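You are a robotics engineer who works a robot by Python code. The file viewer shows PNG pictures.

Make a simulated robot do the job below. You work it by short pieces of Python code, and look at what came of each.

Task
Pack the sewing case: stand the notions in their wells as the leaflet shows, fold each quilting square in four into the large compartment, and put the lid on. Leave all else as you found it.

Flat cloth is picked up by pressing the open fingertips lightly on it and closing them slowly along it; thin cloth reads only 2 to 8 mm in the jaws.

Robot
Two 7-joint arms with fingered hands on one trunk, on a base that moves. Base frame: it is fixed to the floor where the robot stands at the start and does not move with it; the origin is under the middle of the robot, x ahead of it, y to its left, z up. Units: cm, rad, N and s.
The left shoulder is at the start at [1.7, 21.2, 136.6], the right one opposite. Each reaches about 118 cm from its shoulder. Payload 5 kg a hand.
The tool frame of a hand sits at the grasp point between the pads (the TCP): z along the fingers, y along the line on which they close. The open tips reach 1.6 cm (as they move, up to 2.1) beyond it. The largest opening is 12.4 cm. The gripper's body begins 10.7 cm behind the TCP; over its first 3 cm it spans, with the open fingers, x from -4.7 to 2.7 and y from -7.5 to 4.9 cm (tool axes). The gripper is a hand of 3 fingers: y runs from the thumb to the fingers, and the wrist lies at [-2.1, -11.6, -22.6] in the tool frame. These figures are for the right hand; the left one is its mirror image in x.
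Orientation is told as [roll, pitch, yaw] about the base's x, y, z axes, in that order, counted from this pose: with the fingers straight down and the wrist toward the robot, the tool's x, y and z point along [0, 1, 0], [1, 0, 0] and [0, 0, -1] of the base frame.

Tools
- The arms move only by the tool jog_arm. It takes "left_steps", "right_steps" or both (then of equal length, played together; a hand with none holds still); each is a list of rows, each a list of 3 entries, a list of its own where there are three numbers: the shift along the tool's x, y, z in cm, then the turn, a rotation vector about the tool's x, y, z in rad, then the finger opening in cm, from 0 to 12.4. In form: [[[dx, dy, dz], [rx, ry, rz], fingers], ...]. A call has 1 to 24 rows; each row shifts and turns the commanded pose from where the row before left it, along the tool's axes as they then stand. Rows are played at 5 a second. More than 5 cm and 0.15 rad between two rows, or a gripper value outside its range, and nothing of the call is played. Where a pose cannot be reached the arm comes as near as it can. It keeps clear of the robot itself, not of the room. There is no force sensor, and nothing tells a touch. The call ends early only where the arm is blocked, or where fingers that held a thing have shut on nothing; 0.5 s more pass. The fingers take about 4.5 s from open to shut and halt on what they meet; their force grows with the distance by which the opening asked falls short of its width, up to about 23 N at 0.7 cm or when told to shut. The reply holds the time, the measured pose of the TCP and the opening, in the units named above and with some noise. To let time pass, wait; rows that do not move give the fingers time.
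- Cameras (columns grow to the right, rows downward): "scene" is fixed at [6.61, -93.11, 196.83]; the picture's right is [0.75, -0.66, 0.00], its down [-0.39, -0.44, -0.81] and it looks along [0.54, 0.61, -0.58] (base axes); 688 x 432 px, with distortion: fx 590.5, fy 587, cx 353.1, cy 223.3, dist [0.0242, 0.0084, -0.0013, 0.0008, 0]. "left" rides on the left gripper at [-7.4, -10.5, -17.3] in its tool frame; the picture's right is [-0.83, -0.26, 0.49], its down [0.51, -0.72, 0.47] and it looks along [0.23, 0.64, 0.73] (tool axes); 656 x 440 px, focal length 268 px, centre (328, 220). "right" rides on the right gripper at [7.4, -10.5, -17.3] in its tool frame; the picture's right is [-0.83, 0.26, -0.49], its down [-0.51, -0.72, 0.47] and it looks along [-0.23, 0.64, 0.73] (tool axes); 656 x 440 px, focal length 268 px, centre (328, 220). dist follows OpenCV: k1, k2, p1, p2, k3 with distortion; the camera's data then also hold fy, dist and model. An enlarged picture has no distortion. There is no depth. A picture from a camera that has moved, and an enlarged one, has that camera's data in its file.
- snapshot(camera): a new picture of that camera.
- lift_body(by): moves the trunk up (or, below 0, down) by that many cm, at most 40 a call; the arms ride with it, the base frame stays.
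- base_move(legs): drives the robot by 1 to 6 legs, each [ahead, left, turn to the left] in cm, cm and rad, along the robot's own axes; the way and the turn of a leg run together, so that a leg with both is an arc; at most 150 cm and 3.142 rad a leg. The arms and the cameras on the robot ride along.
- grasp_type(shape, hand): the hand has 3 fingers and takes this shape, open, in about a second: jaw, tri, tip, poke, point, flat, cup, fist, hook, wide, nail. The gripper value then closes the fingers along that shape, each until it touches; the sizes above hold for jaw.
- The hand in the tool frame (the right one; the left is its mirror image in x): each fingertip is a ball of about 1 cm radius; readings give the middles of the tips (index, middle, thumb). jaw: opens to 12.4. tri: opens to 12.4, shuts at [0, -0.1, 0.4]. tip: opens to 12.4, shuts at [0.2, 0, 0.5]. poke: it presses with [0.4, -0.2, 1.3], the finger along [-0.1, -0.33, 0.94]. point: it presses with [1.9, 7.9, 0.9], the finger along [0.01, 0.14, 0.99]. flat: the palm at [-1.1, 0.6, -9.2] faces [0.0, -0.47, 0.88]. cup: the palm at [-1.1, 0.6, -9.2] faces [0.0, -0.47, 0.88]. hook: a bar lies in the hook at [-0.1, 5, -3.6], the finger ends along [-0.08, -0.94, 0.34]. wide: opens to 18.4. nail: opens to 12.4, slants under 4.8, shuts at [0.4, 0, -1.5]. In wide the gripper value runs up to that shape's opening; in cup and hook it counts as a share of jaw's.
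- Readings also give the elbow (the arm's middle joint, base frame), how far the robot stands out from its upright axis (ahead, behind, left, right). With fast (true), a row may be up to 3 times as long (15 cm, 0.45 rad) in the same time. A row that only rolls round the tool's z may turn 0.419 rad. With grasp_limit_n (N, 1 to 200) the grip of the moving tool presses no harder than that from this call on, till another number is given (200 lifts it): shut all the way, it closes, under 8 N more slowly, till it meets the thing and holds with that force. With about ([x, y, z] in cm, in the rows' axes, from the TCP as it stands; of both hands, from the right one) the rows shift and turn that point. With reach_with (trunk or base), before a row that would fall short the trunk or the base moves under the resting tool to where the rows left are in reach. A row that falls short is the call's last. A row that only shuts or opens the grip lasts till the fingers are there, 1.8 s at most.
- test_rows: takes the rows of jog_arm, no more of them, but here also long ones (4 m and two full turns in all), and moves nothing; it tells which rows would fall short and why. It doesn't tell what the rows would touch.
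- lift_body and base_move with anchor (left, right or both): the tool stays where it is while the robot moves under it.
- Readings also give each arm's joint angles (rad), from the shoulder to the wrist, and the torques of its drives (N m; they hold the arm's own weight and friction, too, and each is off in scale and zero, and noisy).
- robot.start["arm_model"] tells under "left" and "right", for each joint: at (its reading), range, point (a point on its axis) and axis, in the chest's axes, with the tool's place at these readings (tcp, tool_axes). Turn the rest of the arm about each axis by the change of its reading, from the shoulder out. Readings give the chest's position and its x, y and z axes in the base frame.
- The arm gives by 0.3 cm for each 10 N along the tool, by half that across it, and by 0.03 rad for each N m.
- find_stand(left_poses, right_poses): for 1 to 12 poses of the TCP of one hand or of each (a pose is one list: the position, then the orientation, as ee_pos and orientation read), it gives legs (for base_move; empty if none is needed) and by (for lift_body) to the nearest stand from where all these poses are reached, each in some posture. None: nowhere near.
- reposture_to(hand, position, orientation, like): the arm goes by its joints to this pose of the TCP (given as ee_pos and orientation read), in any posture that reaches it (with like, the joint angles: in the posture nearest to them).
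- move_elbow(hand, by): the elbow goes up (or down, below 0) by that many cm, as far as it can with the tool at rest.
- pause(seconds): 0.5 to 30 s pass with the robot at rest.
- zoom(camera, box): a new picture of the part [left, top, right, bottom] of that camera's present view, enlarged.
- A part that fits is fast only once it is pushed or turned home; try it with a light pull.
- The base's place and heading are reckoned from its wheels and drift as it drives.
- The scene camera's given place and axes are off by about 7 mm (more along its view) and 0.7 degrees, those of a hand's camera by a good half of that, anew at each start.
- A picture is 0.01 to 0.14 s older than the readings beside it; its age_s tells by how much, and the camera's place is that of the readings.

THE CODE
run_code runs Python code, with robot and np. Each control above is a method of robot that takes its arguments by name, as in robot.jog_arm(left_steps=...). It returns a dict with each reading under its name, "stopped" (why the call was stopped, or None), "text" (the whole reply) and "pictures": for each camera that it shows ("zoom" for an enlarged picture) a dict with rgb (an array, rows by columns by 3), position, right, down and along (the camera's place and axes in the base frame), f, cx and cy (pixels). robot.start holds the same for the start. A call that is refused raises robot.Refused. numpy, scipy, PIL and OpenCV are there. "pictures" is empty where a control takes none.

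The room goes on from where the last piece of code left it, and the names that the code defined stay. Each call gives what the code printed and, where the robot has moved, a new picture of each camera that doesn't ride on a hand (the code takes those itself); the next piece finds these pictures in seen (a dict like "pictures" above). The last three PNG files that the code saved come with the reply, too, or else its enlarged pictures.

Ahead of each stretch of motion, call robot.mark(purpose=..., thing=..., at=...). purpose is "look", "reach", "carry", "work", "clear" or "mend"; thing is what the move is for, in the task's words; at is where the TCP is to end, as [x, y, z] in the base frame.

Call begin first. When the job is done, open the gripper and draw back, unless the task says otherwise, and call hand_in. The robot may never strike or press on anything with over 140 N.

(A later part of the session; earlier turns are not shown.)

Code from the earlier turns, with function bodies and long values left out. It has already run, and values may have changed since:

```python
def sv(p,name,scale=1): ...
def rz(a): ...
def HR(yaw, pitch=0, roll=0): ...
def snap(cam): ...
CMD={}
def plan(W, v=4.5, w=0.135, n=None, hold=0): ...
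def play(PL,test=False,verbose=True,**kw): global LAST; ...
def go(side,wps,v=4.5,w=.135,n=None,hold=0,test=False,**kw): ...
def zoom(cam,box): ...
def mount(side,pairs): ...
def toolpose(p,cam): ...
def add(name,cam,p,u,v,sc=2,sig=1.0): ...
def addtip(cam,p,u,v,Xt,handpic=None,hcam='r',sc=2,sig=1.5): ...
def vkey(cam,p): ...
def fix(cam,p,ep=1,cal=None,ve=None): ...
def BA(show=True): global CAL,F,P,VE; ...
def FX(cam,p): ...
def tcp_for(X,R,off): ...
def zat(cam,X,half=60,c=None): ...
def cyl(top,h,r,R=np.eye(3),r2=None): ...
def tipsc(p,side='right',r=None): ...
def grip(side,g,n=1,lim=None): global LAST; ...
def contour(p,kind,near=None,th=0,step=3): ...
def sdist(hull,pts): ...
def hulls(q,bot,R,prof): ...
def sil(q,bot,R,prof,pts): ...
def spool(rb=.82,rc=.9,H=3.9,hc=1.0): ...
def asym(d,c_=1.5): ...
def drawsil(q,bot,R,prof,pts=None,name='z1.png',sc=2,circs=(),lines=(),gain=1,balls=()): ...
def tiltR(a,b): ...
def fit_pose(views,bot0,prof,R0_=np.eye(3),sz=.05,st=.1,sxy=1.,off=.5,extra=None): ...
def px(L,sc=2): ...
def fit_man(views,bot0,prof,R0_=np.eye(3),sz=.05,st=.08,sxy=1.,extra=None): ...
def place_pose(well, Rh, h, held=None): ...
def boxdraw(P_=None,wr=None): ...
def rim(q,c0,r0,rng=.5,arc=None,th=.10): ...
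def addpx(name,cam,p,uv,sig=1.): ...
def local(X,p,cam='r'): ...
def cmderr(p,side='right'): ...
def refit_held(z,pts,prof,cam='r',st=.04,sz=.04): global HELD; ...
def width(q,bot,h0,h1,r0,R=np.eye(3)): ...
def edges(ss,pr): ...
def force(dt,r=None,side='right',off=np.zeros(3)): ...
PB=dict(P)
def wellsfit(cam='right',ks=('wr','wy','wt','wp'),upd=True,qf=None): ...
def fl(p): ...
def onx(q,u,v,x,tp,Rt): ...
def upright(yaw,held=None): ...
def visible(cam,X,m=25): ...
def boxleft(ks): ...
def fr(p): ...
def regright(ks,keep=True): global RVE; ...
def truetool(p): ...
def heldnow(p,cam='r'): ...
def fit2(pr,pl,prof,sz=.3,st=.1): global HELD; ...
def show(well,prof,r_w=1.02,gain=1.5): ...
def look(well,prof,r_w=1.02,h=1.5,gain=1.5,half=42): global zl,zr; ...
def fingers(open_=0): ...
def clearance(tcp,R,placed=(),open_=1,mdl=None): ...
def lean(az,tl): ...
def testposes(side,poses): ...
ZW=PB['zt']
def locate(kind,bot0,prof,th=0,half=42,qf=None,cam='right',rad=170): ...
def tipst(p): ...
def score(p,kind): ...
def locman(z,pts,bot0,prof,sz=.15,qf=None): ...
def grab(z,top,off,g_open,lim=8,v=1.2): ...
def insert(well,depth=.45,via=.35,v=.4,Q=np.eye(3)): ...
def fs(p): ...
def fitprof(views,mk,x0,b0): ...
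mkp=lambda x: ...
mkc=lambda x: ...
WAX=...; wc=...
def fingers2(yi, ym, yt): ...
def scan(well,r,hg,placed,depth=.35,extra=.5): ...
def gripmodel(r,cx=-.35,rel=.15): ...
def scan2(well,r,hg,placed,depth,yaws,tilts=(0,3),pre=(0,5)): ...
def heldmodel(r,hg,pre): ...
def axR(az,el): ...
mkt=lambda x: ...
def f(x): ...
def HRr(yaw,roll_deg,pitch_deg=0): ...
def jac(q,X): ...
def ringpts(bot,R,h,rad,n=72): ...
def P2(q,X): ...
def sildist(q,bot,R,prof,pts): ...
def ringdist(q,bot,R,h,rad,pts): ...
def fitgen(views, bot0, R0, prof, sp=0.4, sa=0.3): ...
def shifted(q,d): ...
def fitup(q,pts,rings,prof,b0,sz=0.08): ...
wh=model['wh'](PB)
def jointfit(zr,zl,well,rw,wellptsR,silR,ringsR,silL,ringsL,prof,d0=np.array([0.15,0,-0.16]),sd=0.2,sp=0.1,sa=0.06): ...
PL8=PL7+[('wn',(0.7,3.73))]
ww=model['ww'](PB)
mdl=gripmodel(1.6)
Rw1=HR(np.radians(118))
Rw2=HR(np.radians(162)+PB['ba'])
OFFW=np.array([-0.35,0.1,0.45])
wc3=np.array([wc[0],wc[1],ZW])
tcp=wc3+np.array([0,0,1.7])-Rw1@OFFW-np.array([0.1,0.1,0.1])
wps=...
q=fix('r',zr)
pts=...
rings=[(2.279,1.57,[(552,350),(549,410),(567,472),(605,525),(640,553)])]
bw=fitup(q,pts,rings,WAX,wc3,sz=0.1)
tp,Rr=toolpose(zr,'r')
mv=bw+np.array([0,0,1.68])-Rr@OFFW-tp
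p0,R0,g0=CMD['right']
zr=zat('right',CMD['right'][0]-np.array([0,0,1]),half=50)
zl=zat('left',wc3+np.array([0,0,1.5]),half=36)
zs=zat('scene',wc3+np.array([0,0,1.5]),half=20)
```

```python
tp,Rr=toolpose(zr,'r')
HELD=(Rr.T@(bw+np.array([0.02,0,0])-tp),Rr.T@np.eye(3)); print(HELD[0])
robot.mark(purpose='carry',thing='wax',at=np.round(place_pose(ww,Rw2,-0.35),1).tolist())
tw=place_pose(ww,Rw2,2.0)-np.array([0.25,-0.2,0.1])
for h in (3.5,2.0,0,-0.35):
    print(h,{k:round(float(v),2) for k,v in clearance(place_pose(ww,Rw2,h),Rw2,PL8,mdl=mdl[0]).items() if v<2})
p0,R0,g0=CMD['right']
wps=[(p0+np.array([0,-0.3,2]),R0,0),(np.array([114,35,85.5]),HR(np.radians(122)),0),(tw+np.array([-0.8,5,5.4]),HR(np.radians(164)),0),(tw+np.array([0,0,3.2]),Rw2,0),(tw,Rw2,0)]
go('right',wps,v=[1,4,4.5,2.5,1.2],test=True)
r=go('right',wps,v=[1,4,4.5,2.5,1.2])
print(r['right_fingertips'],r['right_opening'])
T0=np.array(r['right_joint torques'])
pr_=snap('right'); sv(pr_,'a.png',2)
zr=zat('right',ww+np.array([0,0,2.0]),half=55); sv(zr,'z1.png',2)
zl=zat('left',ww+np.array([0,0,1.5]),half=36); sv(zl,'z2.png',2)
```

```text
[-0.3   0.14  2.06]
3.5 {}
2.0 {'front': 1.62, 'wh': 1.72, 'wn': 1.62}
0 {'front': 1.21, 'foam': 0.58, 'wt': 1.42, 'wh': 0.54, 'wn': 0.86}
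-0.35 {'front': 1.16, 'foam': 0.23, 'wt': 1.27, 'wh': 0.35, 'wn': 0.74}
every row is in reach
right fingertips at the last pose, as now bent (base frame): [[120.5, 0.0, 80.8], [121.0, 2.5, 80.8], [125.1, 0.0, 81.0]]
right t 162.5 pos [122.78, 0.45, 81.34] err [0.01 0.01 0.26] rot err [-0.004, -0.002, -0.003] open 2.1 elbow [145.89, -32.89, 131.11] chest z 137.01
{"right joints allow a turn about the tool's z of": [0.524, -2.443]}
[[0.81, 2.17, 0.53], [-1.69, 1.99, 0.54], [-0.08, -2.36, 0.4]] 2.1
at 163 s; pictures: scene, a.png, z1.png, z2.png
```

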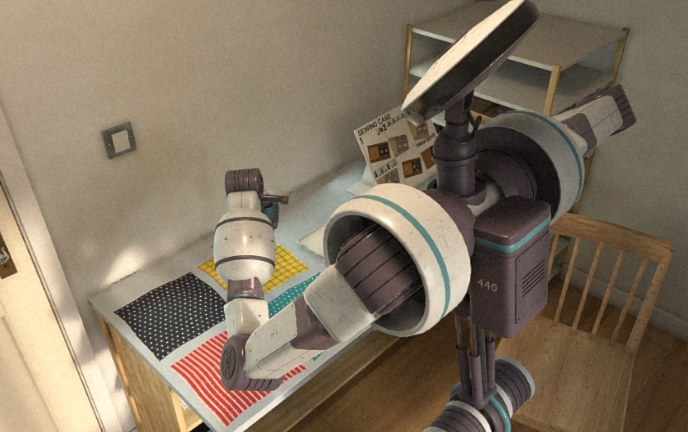

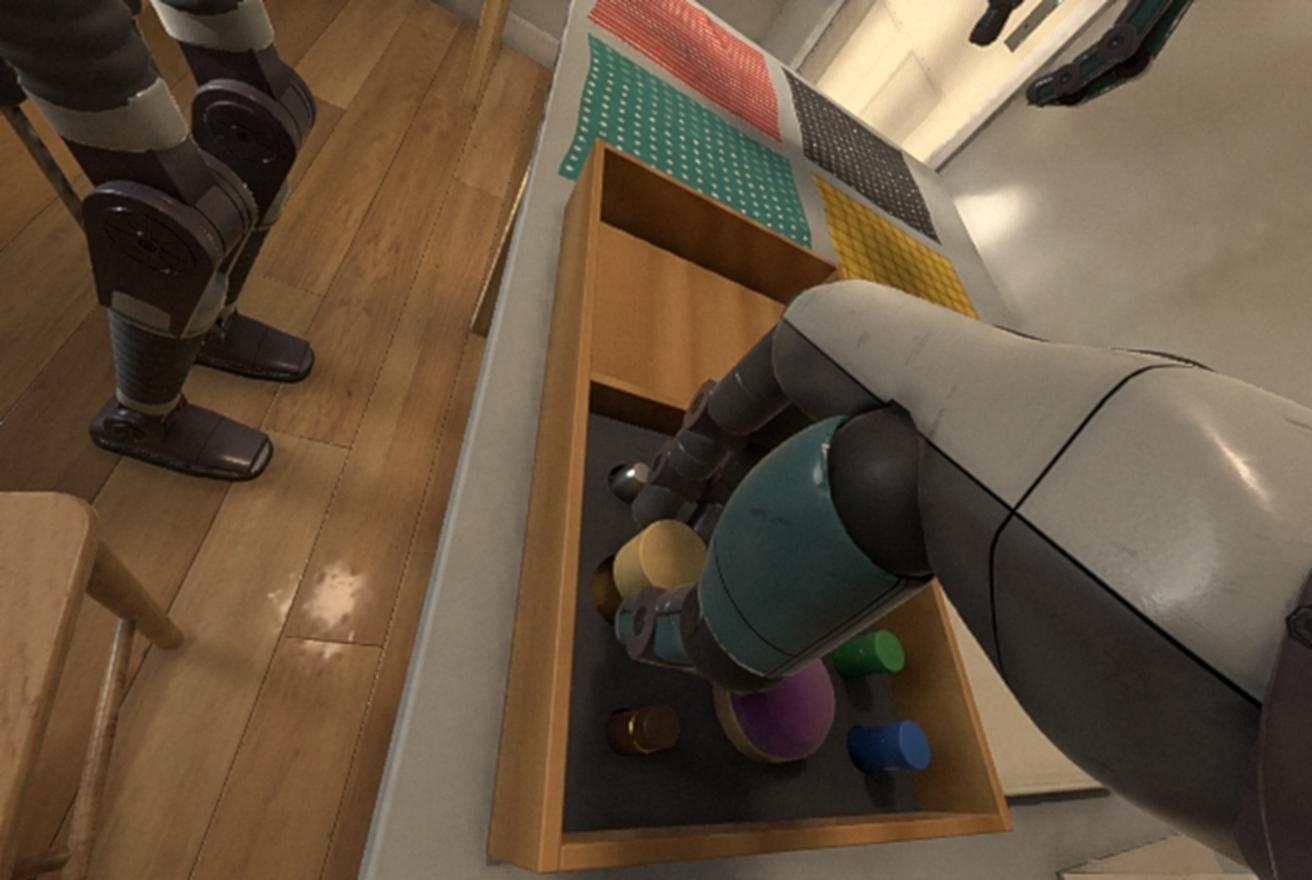

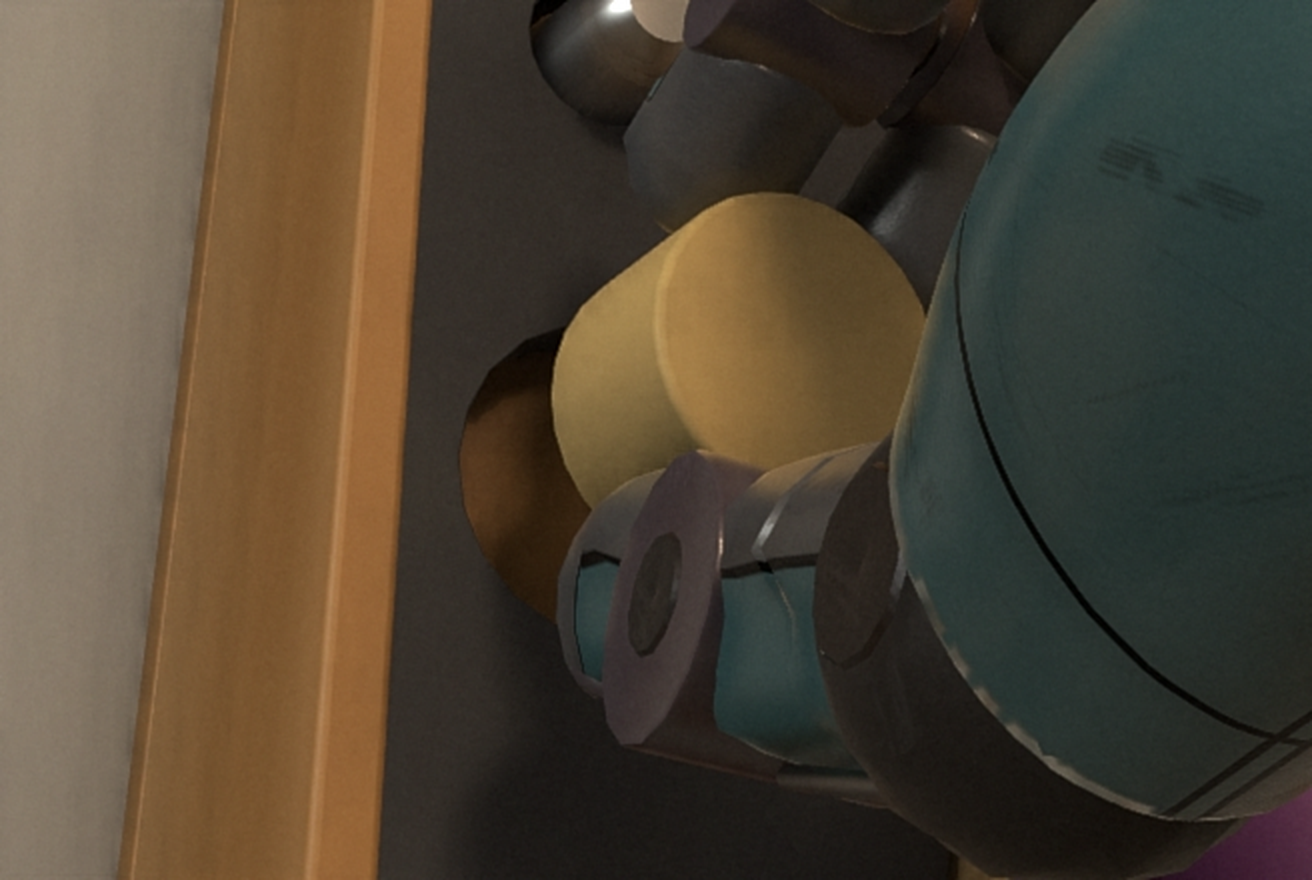

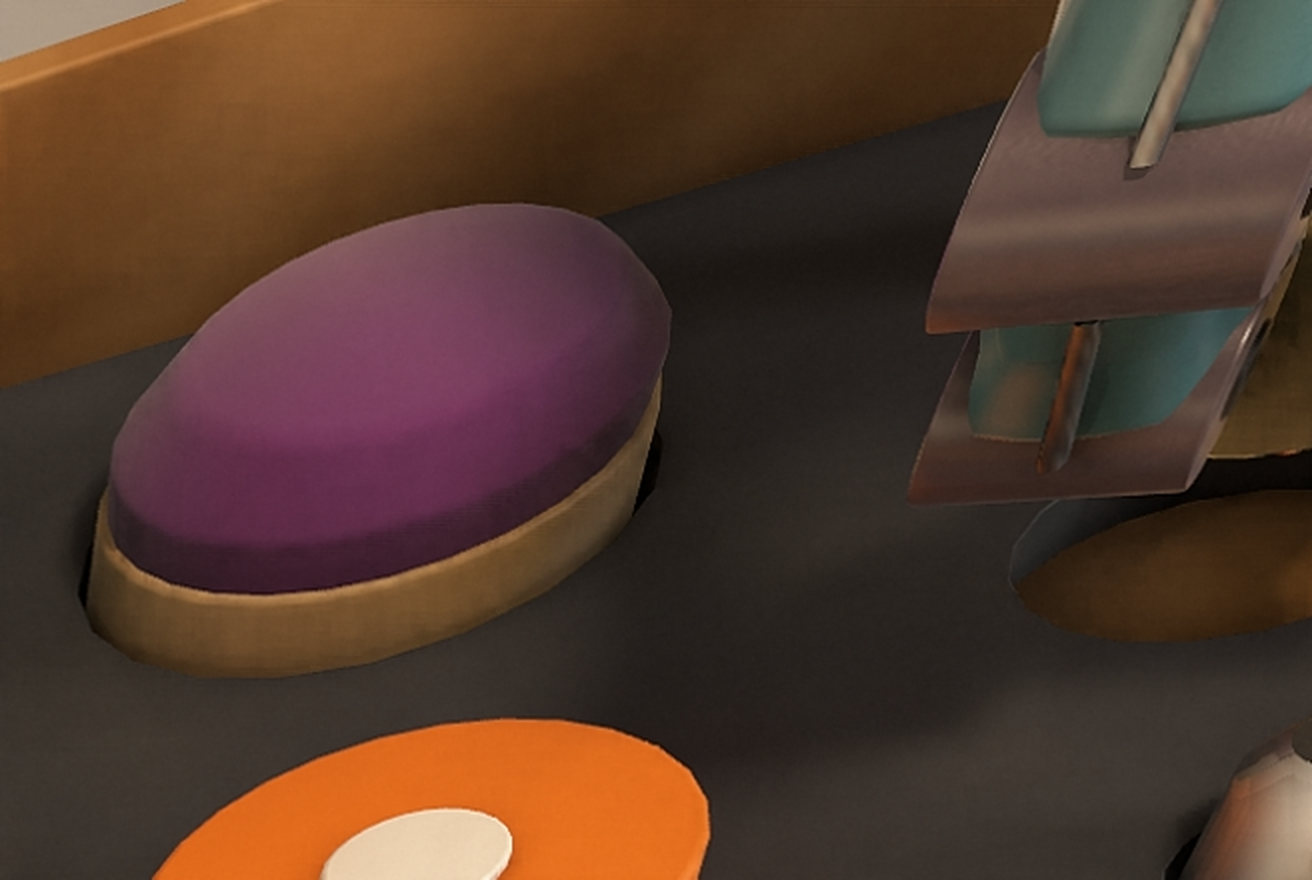

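```python
wpw=[(562,328),(525,340),(490,370),(466,415),(459,460),(467,515),(490,565),(520,598),(555,622)]
wph=[(535,8),(530,35),(540,72),(568,104),(600,121)]
silR=[(552,400),(556,355),(580,307),(620,274),(670,236),(710,205),(745,193),(785,193),(830,208),(875,240),(910,288),(558,445),(572,480),(590,506)]
ringsR=[(2.279,1.57,[(668,265),(659,320),(667,380),(692,430)])]
silL=[(1215,459),(1250,458),(1285,455),(1308,451)]
dj,bj,Rj=jointfit(zr,zl,ww,1.71,[(ww,1.71,wpw),(wh,1.065,wph)],silR,ringsR,silL,[],WAX,d0=np.array([0.2,-0.25,0.0]),sp=0.12)
drawsil(shifted(fix('r',zr),dj),bj,Rj,WAX,name='z1.png',gain=1.8,circs=[(wh,1.065),(ww,1.71)])
drawsil(fl(zl),bj,Rj,WAX,name='z2.png',gain=1.8,circs=[(ww,1.71)])
```

```text
res [ 0.1 -0.  -0.8 -0.7 -0.4 -0.3  0.1  0.1 -0.1  0.2  0.1  0.3  0.4  0.5  0.8  0.5  0.7 -1.1 -0.8 -0.6 -1.  -1.  -0.5 -0.1  0.1 -0.1  0.2  0.7  0.1
 -0.3 -0.5 -0.4 -0.8 -0.2 -0.2 -0.6 -0.1 -0.4  0.2 -0.   0.  -0.1  0.  -0.2]
d [ 0.23 -0.25 -0.17] foot-well [-0.08 -0.02  2.04] axis [ 0.01 -0.    1.  ] sd [0.03 0.03 0.06 0.03 0.04 0.06 0.01 0.01]
at 163 s; pictures: z1.png, z2.png
```

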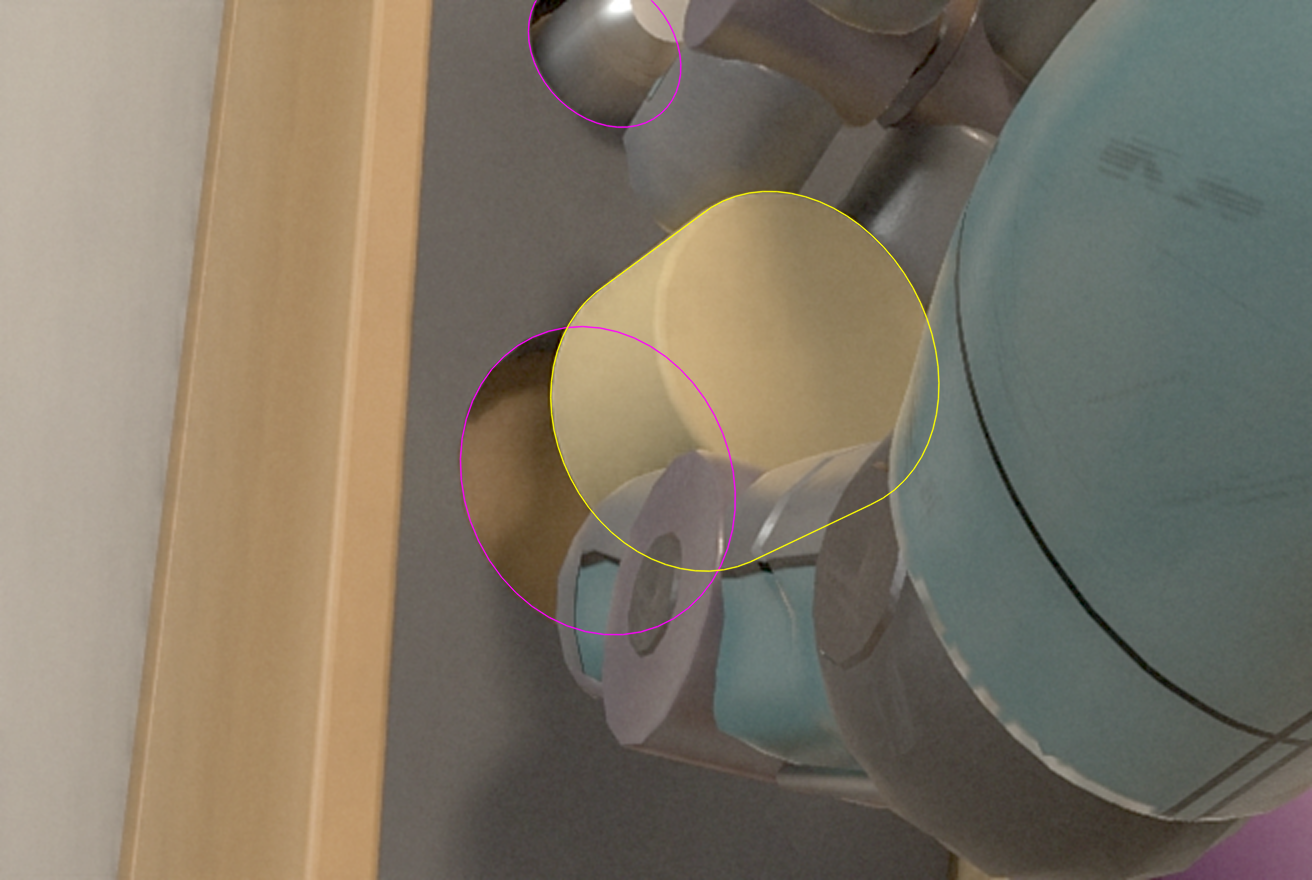

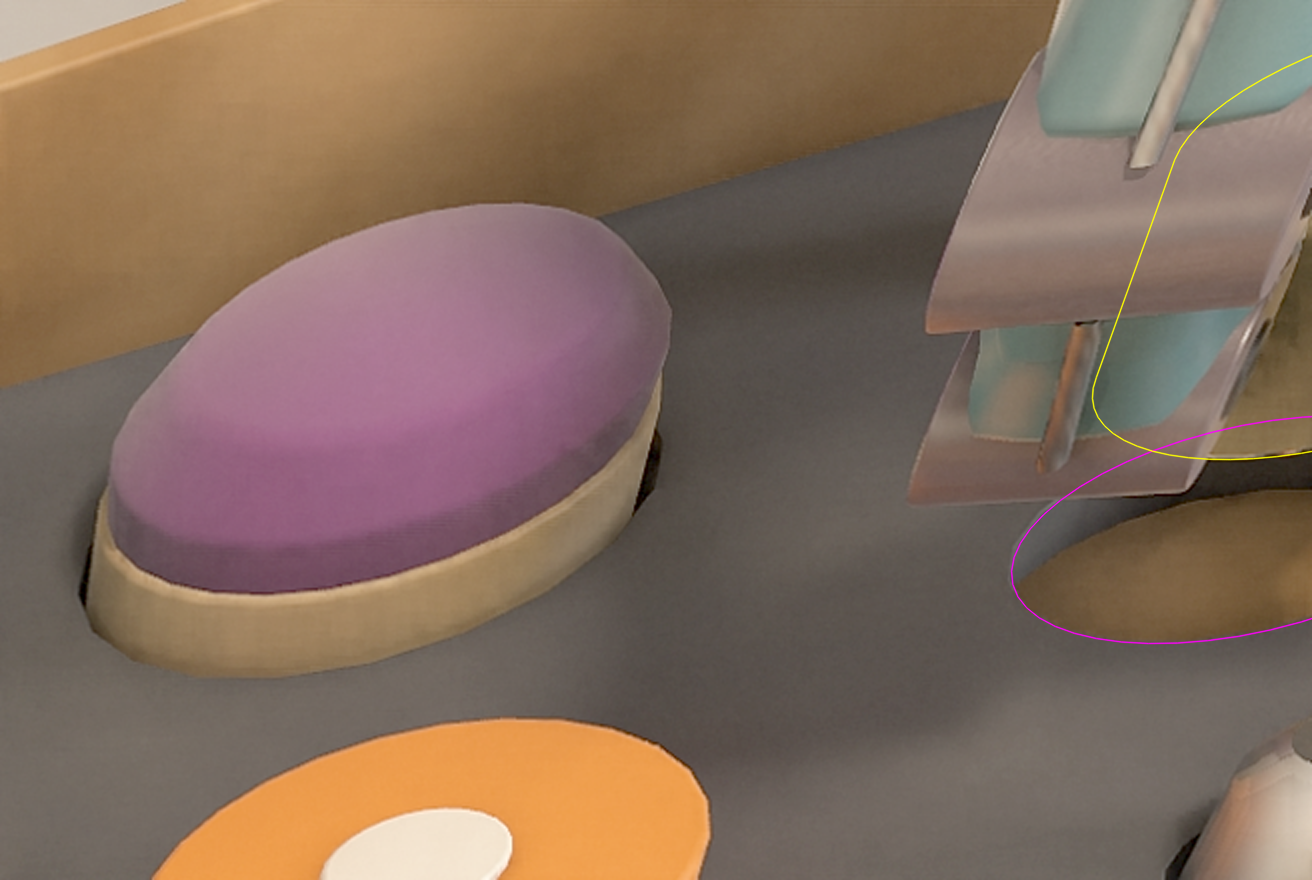

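```python
tp0,R0m=toolpose(zr,'r'); HELD=(R0m.T@(bj-tp0-dj),R0m.T@Rj); print(HELD[0])
p0,R0,g0=CMD['right']
mv=ww-bj+np.array([0,0,0.2])
r=go('right',[(p0+mv*np.array([1,1,0.5]),R0,0),(p0+mv,R0,0)],v=1.0)
print('force',force(np.array(r['right_joint torques'])-T0,r))
zr=zat('right',ww+np.array([0,0,1.0]),half=50); zl=zoom('left',[596,20,656,60])
tp0,R0m=toolpose(zr,'r'); b_=tp0+dj+R0m@HELD[0]; print(b_-ww)
drawsil(shifted(fix('r',zr),dj),b_,R0m@HELD[1],WAX,name='z1.png',gain=1.8,circs=[(wh,1.065),(ww,1.71)])
drawsil(fl(zl),b_,R0m@HELD[1],WAX,name='z2.png',gain=1.8,circs=[(ww,1.71)])
```

```text
[-0.38  0.09  2.03]
right t 163.4 pos [122.89, 0.47, 79.49] err [0.04 0.   0.25] rot err [-0.004, -0.002, -0.003] open 2.33 elbow [145.61, -32.5, 129.8] chest z 137.01
{"right joints allow a turn about the tool's z of": [0.524, -2.443]}
force (array([-0.09,  0.66, -0.19]), array([3.03]))
[0.06 0.   0.2 ]
at 163 s; pictures: scene, z1.png, z2.png
```

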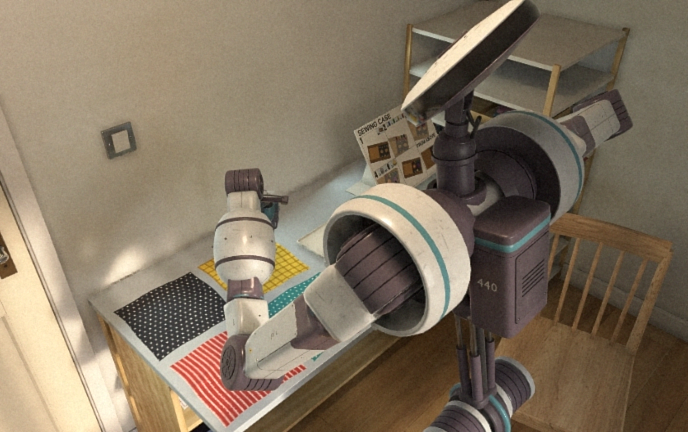

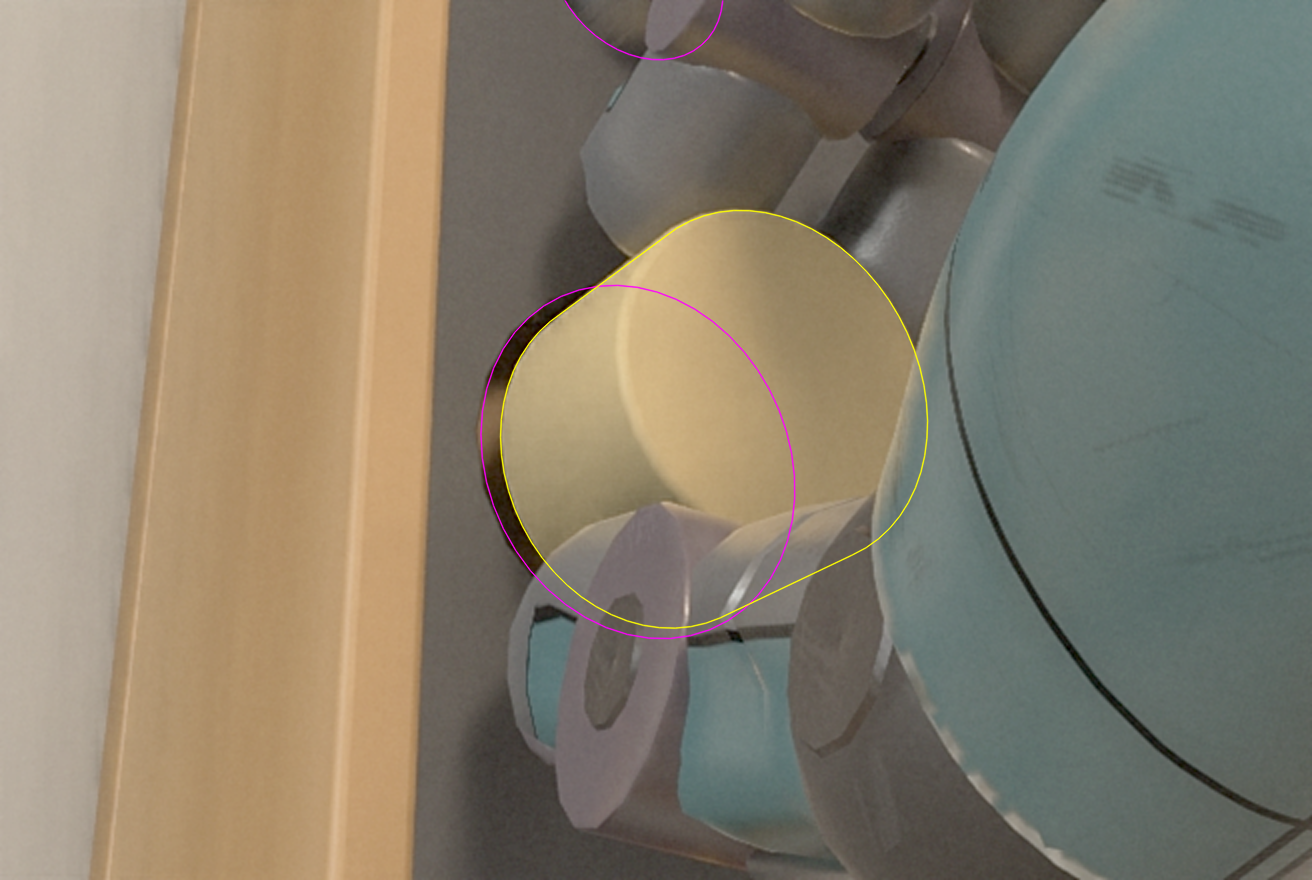

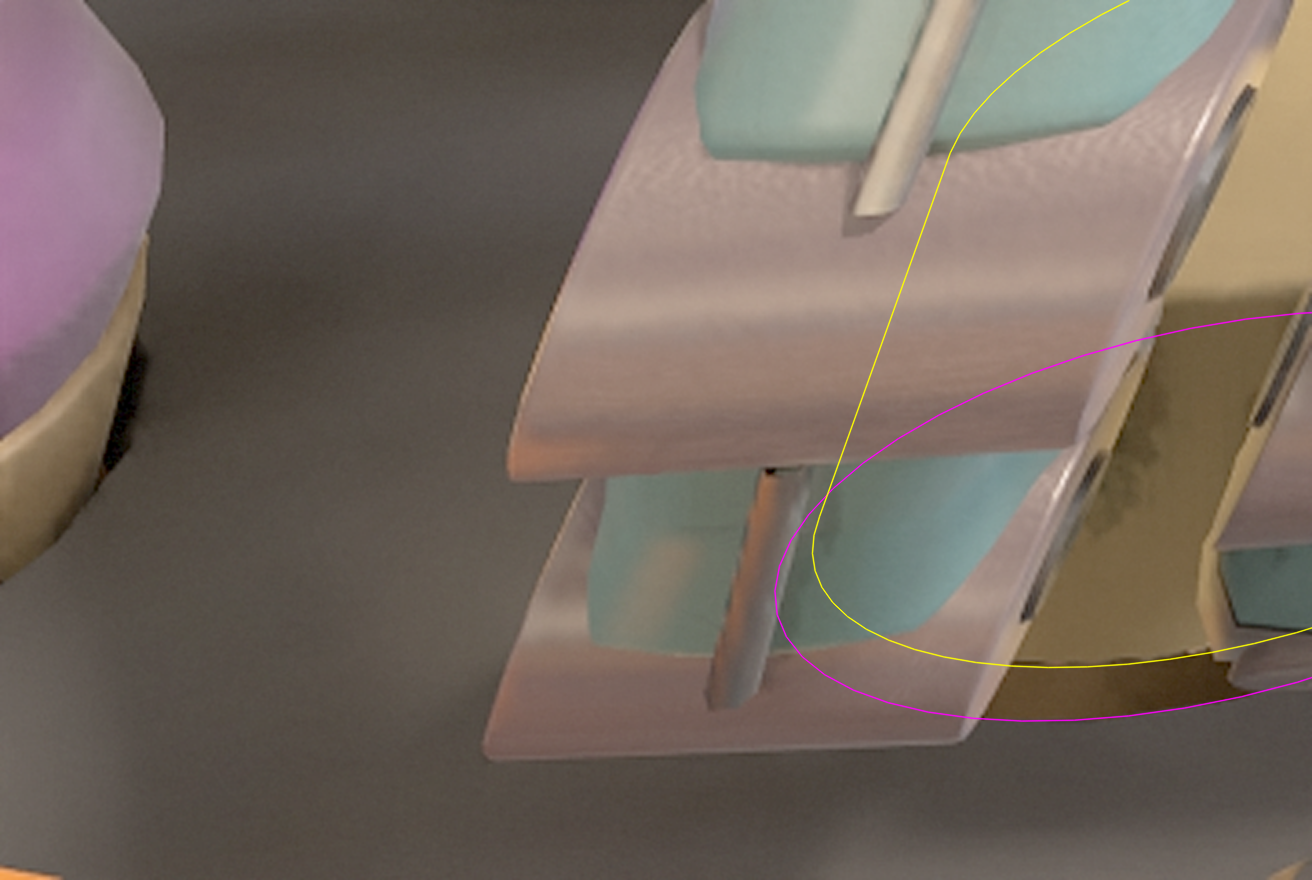

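```python
p0,R0,g0=CMD['right']
r=go('right',[(p0+np.array([-0.05,0,-0.6]),R0,0)],v=0.3)
print('force',force(np.array(r['right_joint torques'])-T0,r))
robot.mark(purpose='clear',thing='wax',at=(CMD['right'][0]+np.array([0,0,6])).round(1).tolist())
r=grip('right',3.15,n=2)
zr=zat('right',ww+np.array([0,0,1.0]),half=50); zl=zoom('left',[596,20,656,60])
drawsil(shifted(fix('r',zr),dj),ww-np.array([0,0,0.77]),np.eye(3),WAX,name='z1.png',gain=1.8,circs=[(wh,1.065),(ww,1.71)])
drawsil(fl(zl),ww-np.array([0,0,0.77]),np.eye(3),WAX,name='z2.png',gain=1.8,circs=[(ww,1.71)])
```

```text
right t 164.2 pos [122.78, 0.51, 78.98] err [-0.02  0.04  0.34] rot err [-0.003, -0.001, -0.003] open 2.35 elbow [145.5, -32.4, 129.31] chest z 137.02
{"right joints allow a turn about the tool's z of": [0.524, -2.443]}
force (array([-0.11,  0.3 ,  0.86]), array([8.06]))
right t 165.6 open 3.02 [[0.87, 2.55, 0.52], [-1.62, 2.48, 0.5], [-0.12, -2.73, 0.34]] [122.85, 0.46, 78.96] None
at 166 s; pictures: scene, z1.png, z2.png
```

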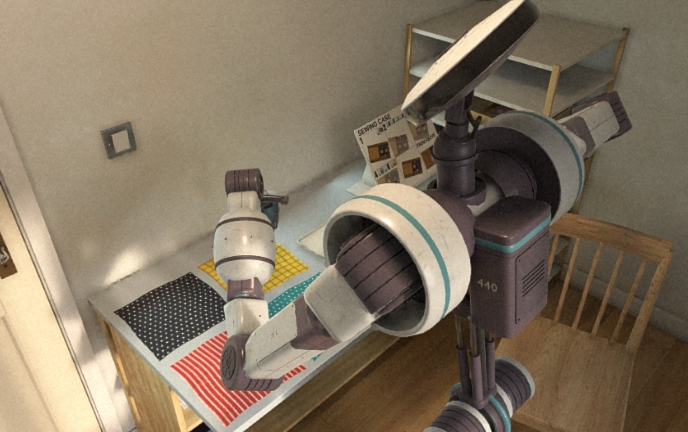

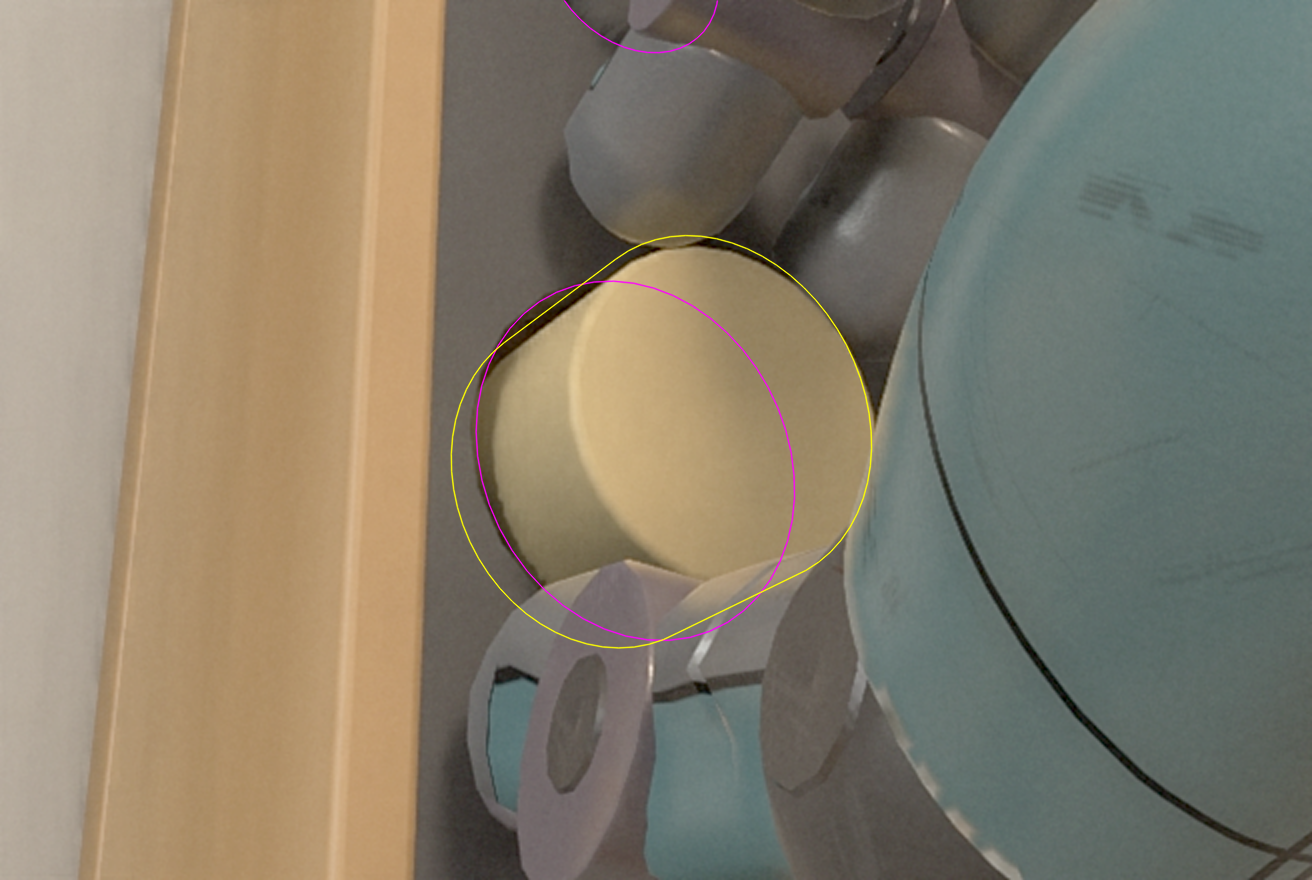

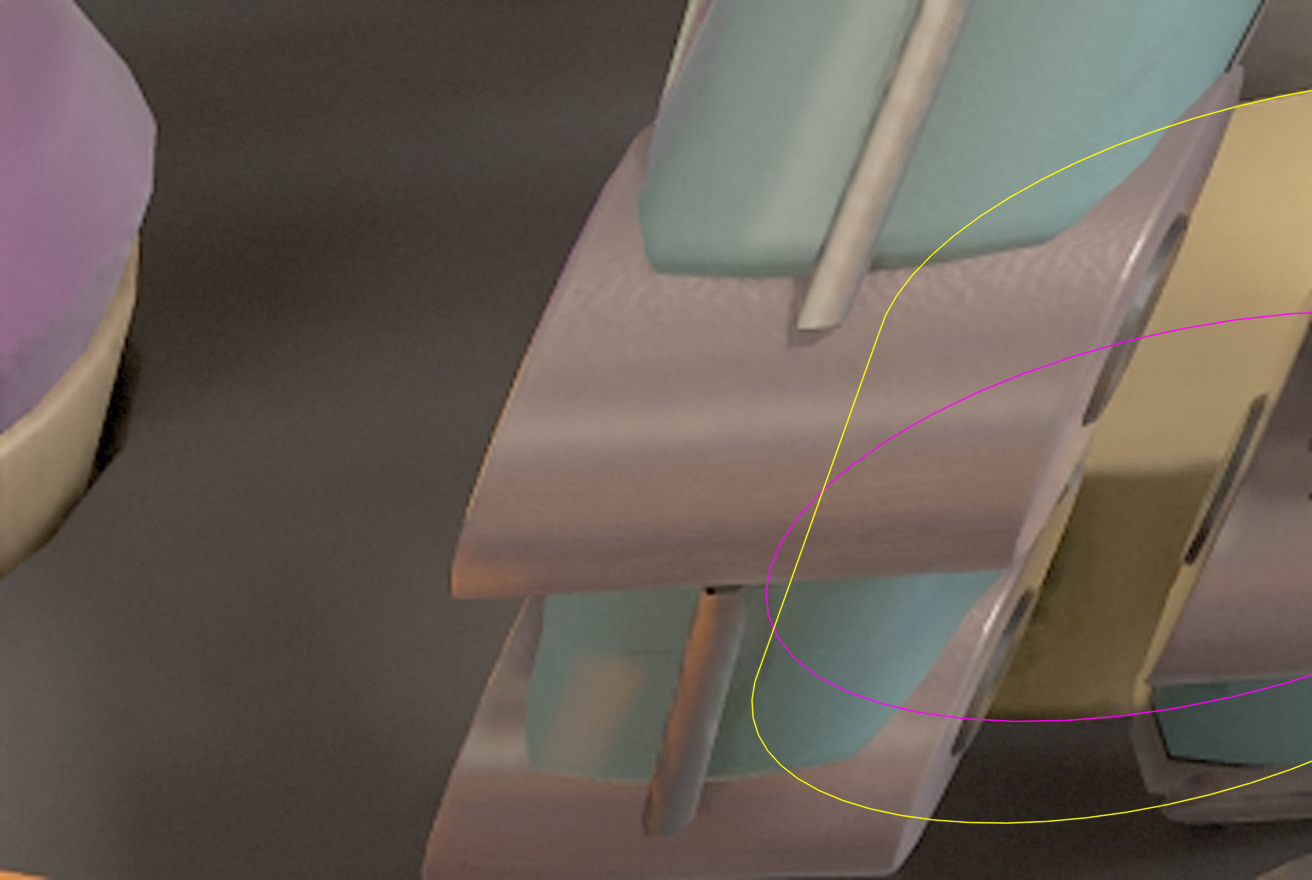

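```python
z=zoom('left',[250,215,450,440]); sv(z,'a.png',2)
z=zoom('left',[440,220,656,440]); sv(z,'b.png',2)
z=zoom('scene',[100,240,330,432]); sv(z,'c.png',2)
```

```text
at 166 s; pictures: a.png, b.png, c.png
```

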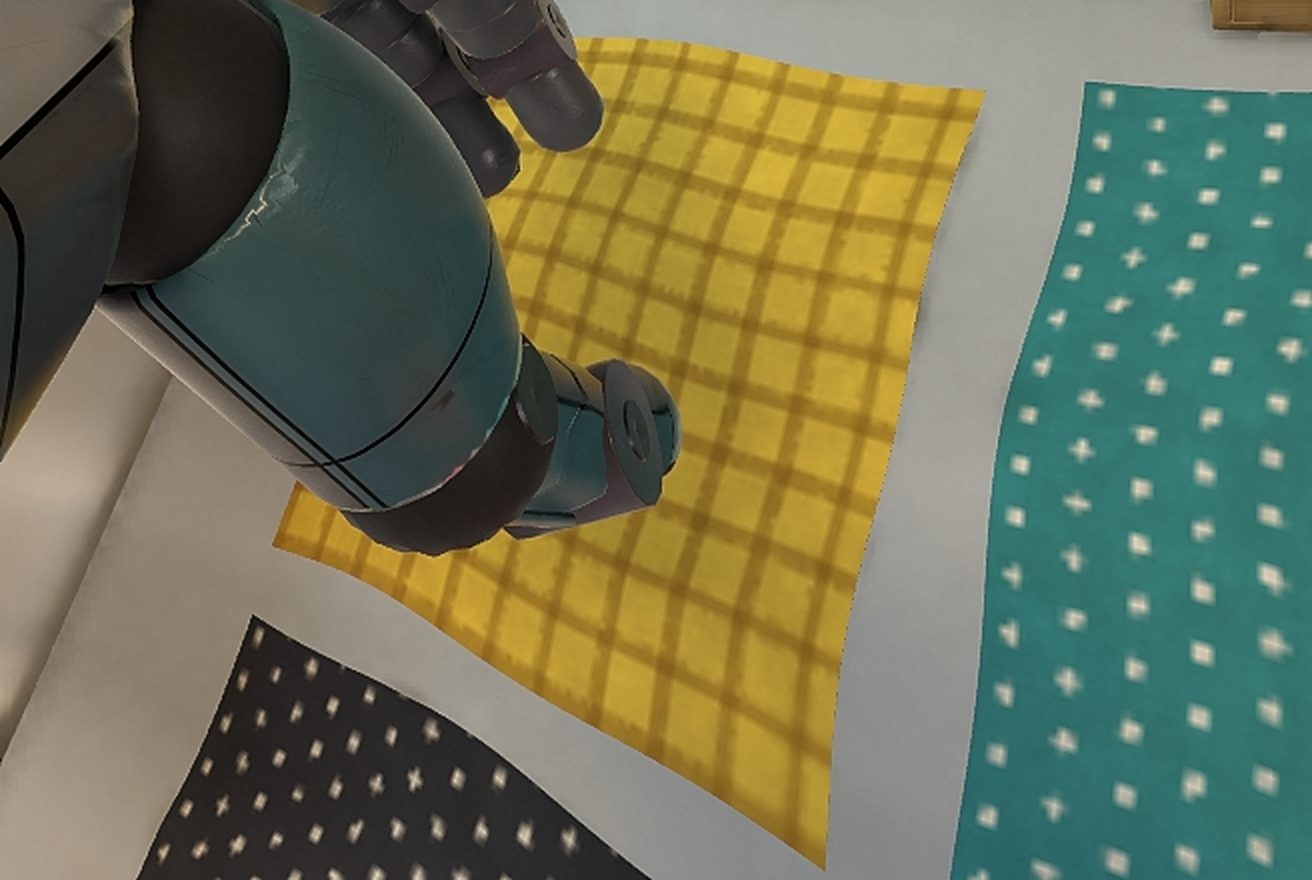

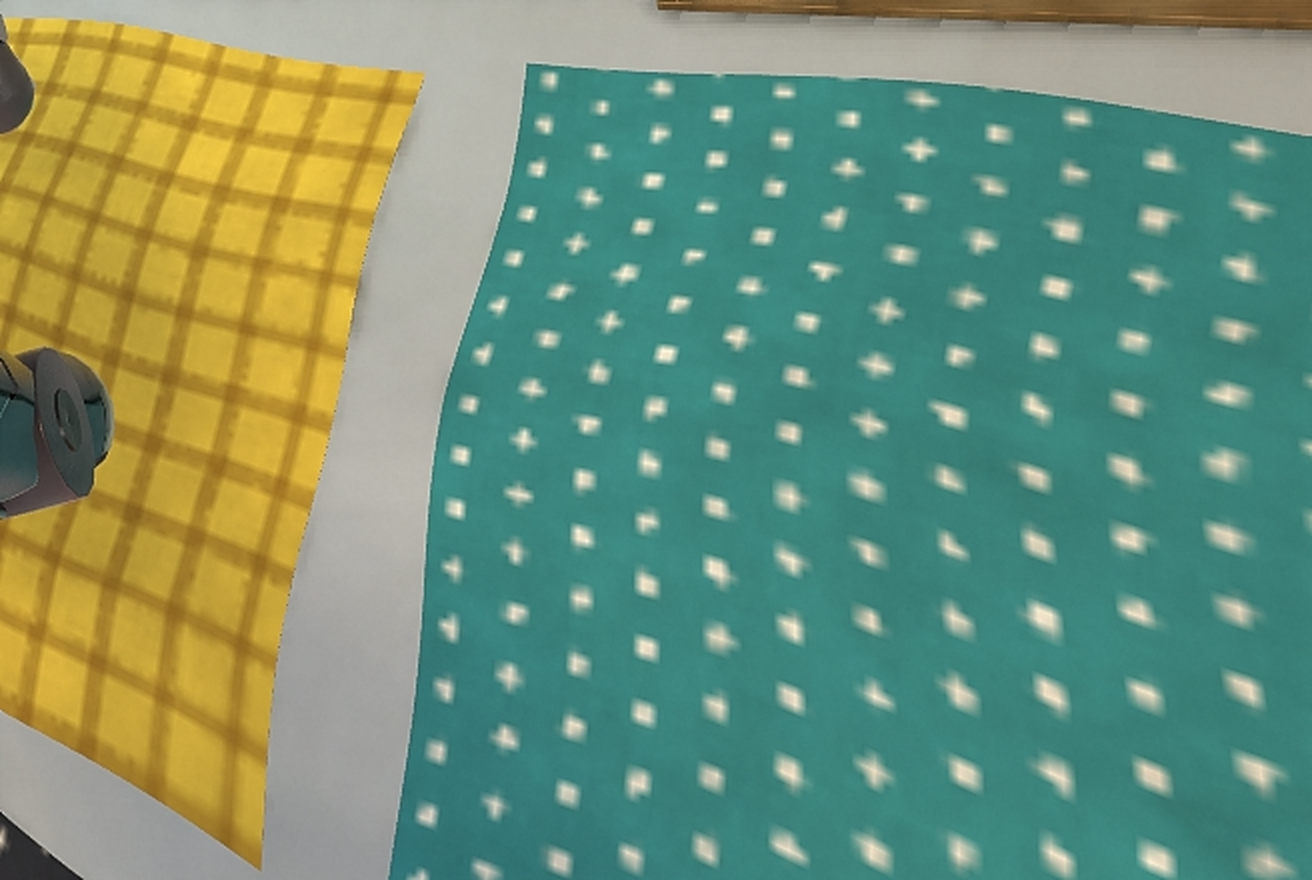

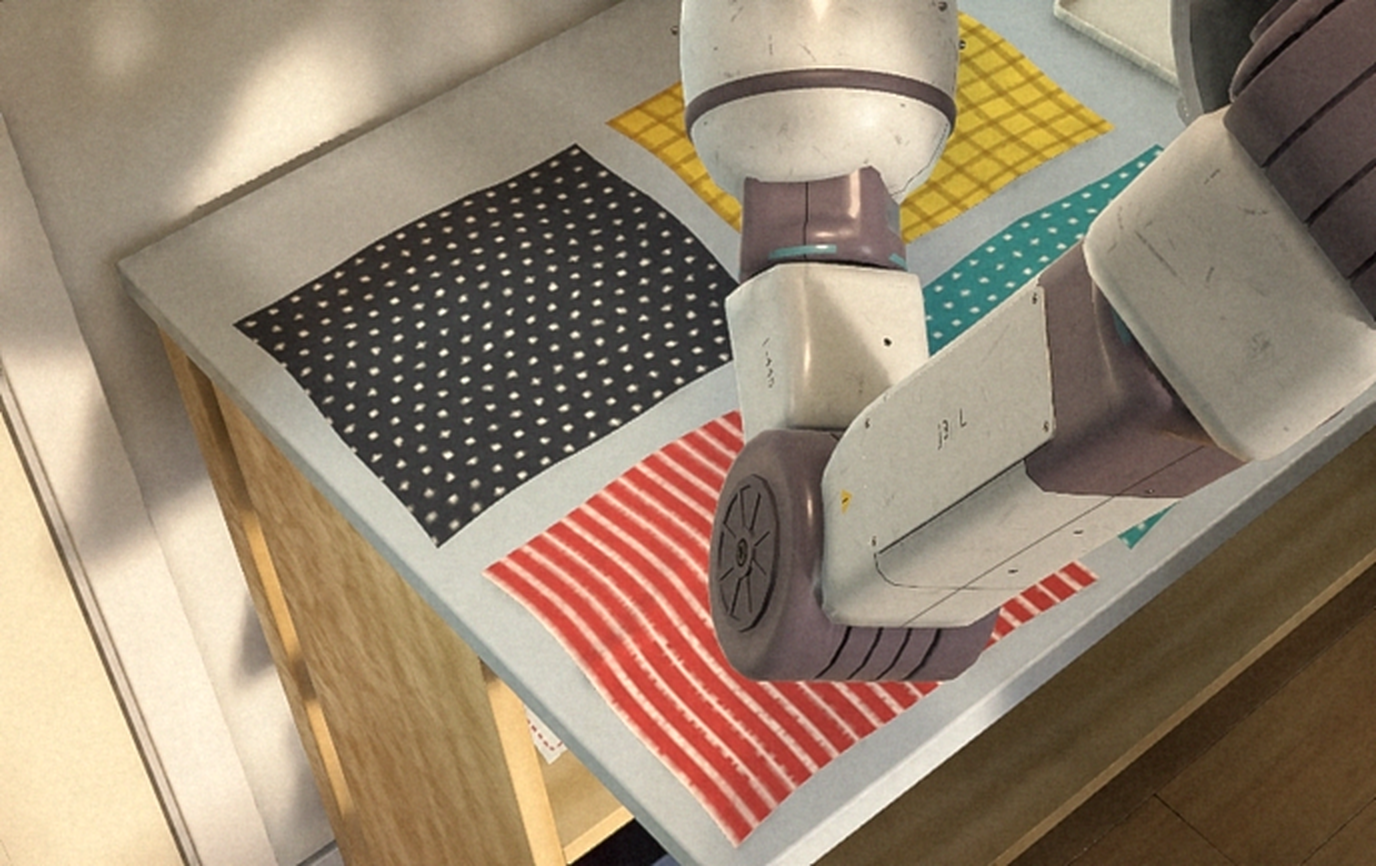

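```python
CL={'teal':np.array([(66.6,16.0),(91.8,17.8),(93.2,-7.8),(68.1,-9.5)]),
    'yellow':np.array([(64.1,44.7),(89.2,46.4),(90.5,21.2),(65.6,19.4)]),
    'red':np.array([(38.8,13.5),(63.8,15.4),(65.2,-10.2),(40,-12)]),
    'black':np.array([(36.2,42.5),(61.5,44.1),(62.9,18.8),(37.7,17.1)])}
def V(x,y,z): return np.array([x,y,z],float)
def cframe(C):
    ml=(C[0]+C[3])/2; mr=(C[1]+C[2])/2; u=(mr-ml)/np.linalg.norm(mr-ml)
    return np.r_[ml,0],np.r_[mr,0],np.r_[u,0],np.degrees(np.arctan2(u[1],u[0]))
ml,mr,u,ang=cframe(CL['teal']); print(ml,mr,ang)
RL=HR(np.radians(90+ang-8)); RR=HR(np.radians(90+ang+8))
pl0,Rl0,_=CMD['left']; pr0,Rr0,_=CMD['right']
tl=ml+u*2.5+V(0,0,80.5); tr=mr-u*2.5+V(0,0,80.5)
W={'right':[(pr0+V(-3,0.3,7),HR(np.radians(160)),3.6),(tr+V(4,0,6.5),HR(np.radians(108)),4.5),(tr,RR,4.5)],
   'left':[(pl0+V(-1,-2,-1),HR(np.radians(47)),5),(tl+V(1,3,5),HR(np.radians(80)),4.5),(tl,RL,4.5)]}
r=go('right',[(pr0+V(0,0,3.2),Rr0,3.15)],v=1.6)
P_=plan(W,v=[2.5,4.2,2.5],hold=1)
play(P_,test=True)
```

```text
[67.35  3.25  0.  ] [92.5  5.   0. ] 3.980368186519192
right t 166.5 pos [122.8, 0.43, 82.09] err [ 0.   -0.04  0.25] rot err [-0.003, -0.004, -0.003] open 3.08 elbow [146.0, -32.99, 131.69] chest z 137.0
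{"right joints allow a turn about the tool's z of": [0.524, -2.443]}
every row is in reach
left fingertips at the last pose, as now bent (base frame): [[70.9, 6.8, 80.0], [68.6, 7.0, 80.0], [69.6, -0.2, 80.1]]
right fingertips at the last pose, as now bent (base frame): [[88.7, 7.3, 80.1], [91.0, 7.7, 80.1], [90.6, 2.3, 80.3]]
at 166 s; pictures: scene
```

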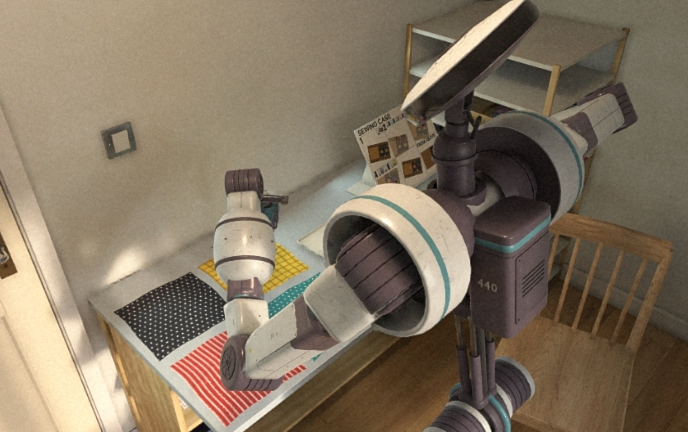

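```python
robot.mark(purpose='reach',thing='teal quilting square',at=[round(tr[0],1),round(tr[1],1),77.3])
r=play(P_,grasp_limit_n=200)
pr_=snap('right'); pl_=snap('left')
sv(pr_,'a.png',2); sv(pl_,'b.png',2)
print(r['left_fingertips'],r['right_fingertips'])
```

```text
right t 170.6 pos [90.04, 4.95, 80.7] err [0.03 0.12 0.2 ] rot err [-0.003, -0.003, -0.001] open 4.35 elbow [132.79, -28.0, 105.2] chest z 137.0
left t 170.6 pos [69.83, 3.46, 80.5] err [-0.01  0.04  0.  ] rot err [0.002, -0.0, 0.004] open 4.58 elbow [44.89, -44.18, 90.21] chest z 137.0
{"left joints allow a turn about the tool's z of": [4.363, -0.698], "right joints allow a turn about the tool's z of": [1.396, -4.538]}
[[-0.79, 3.22, 0.48], [1.46, 3.3, 0.56], [-0.08, -3.26, 0.41]] [[0.79, 3.15, 0.55], [-1.55, 3.13, 0.55], [0.02, -3.35, 0.35]]
at 171 s; pictures: scene, a.png, b.png
```

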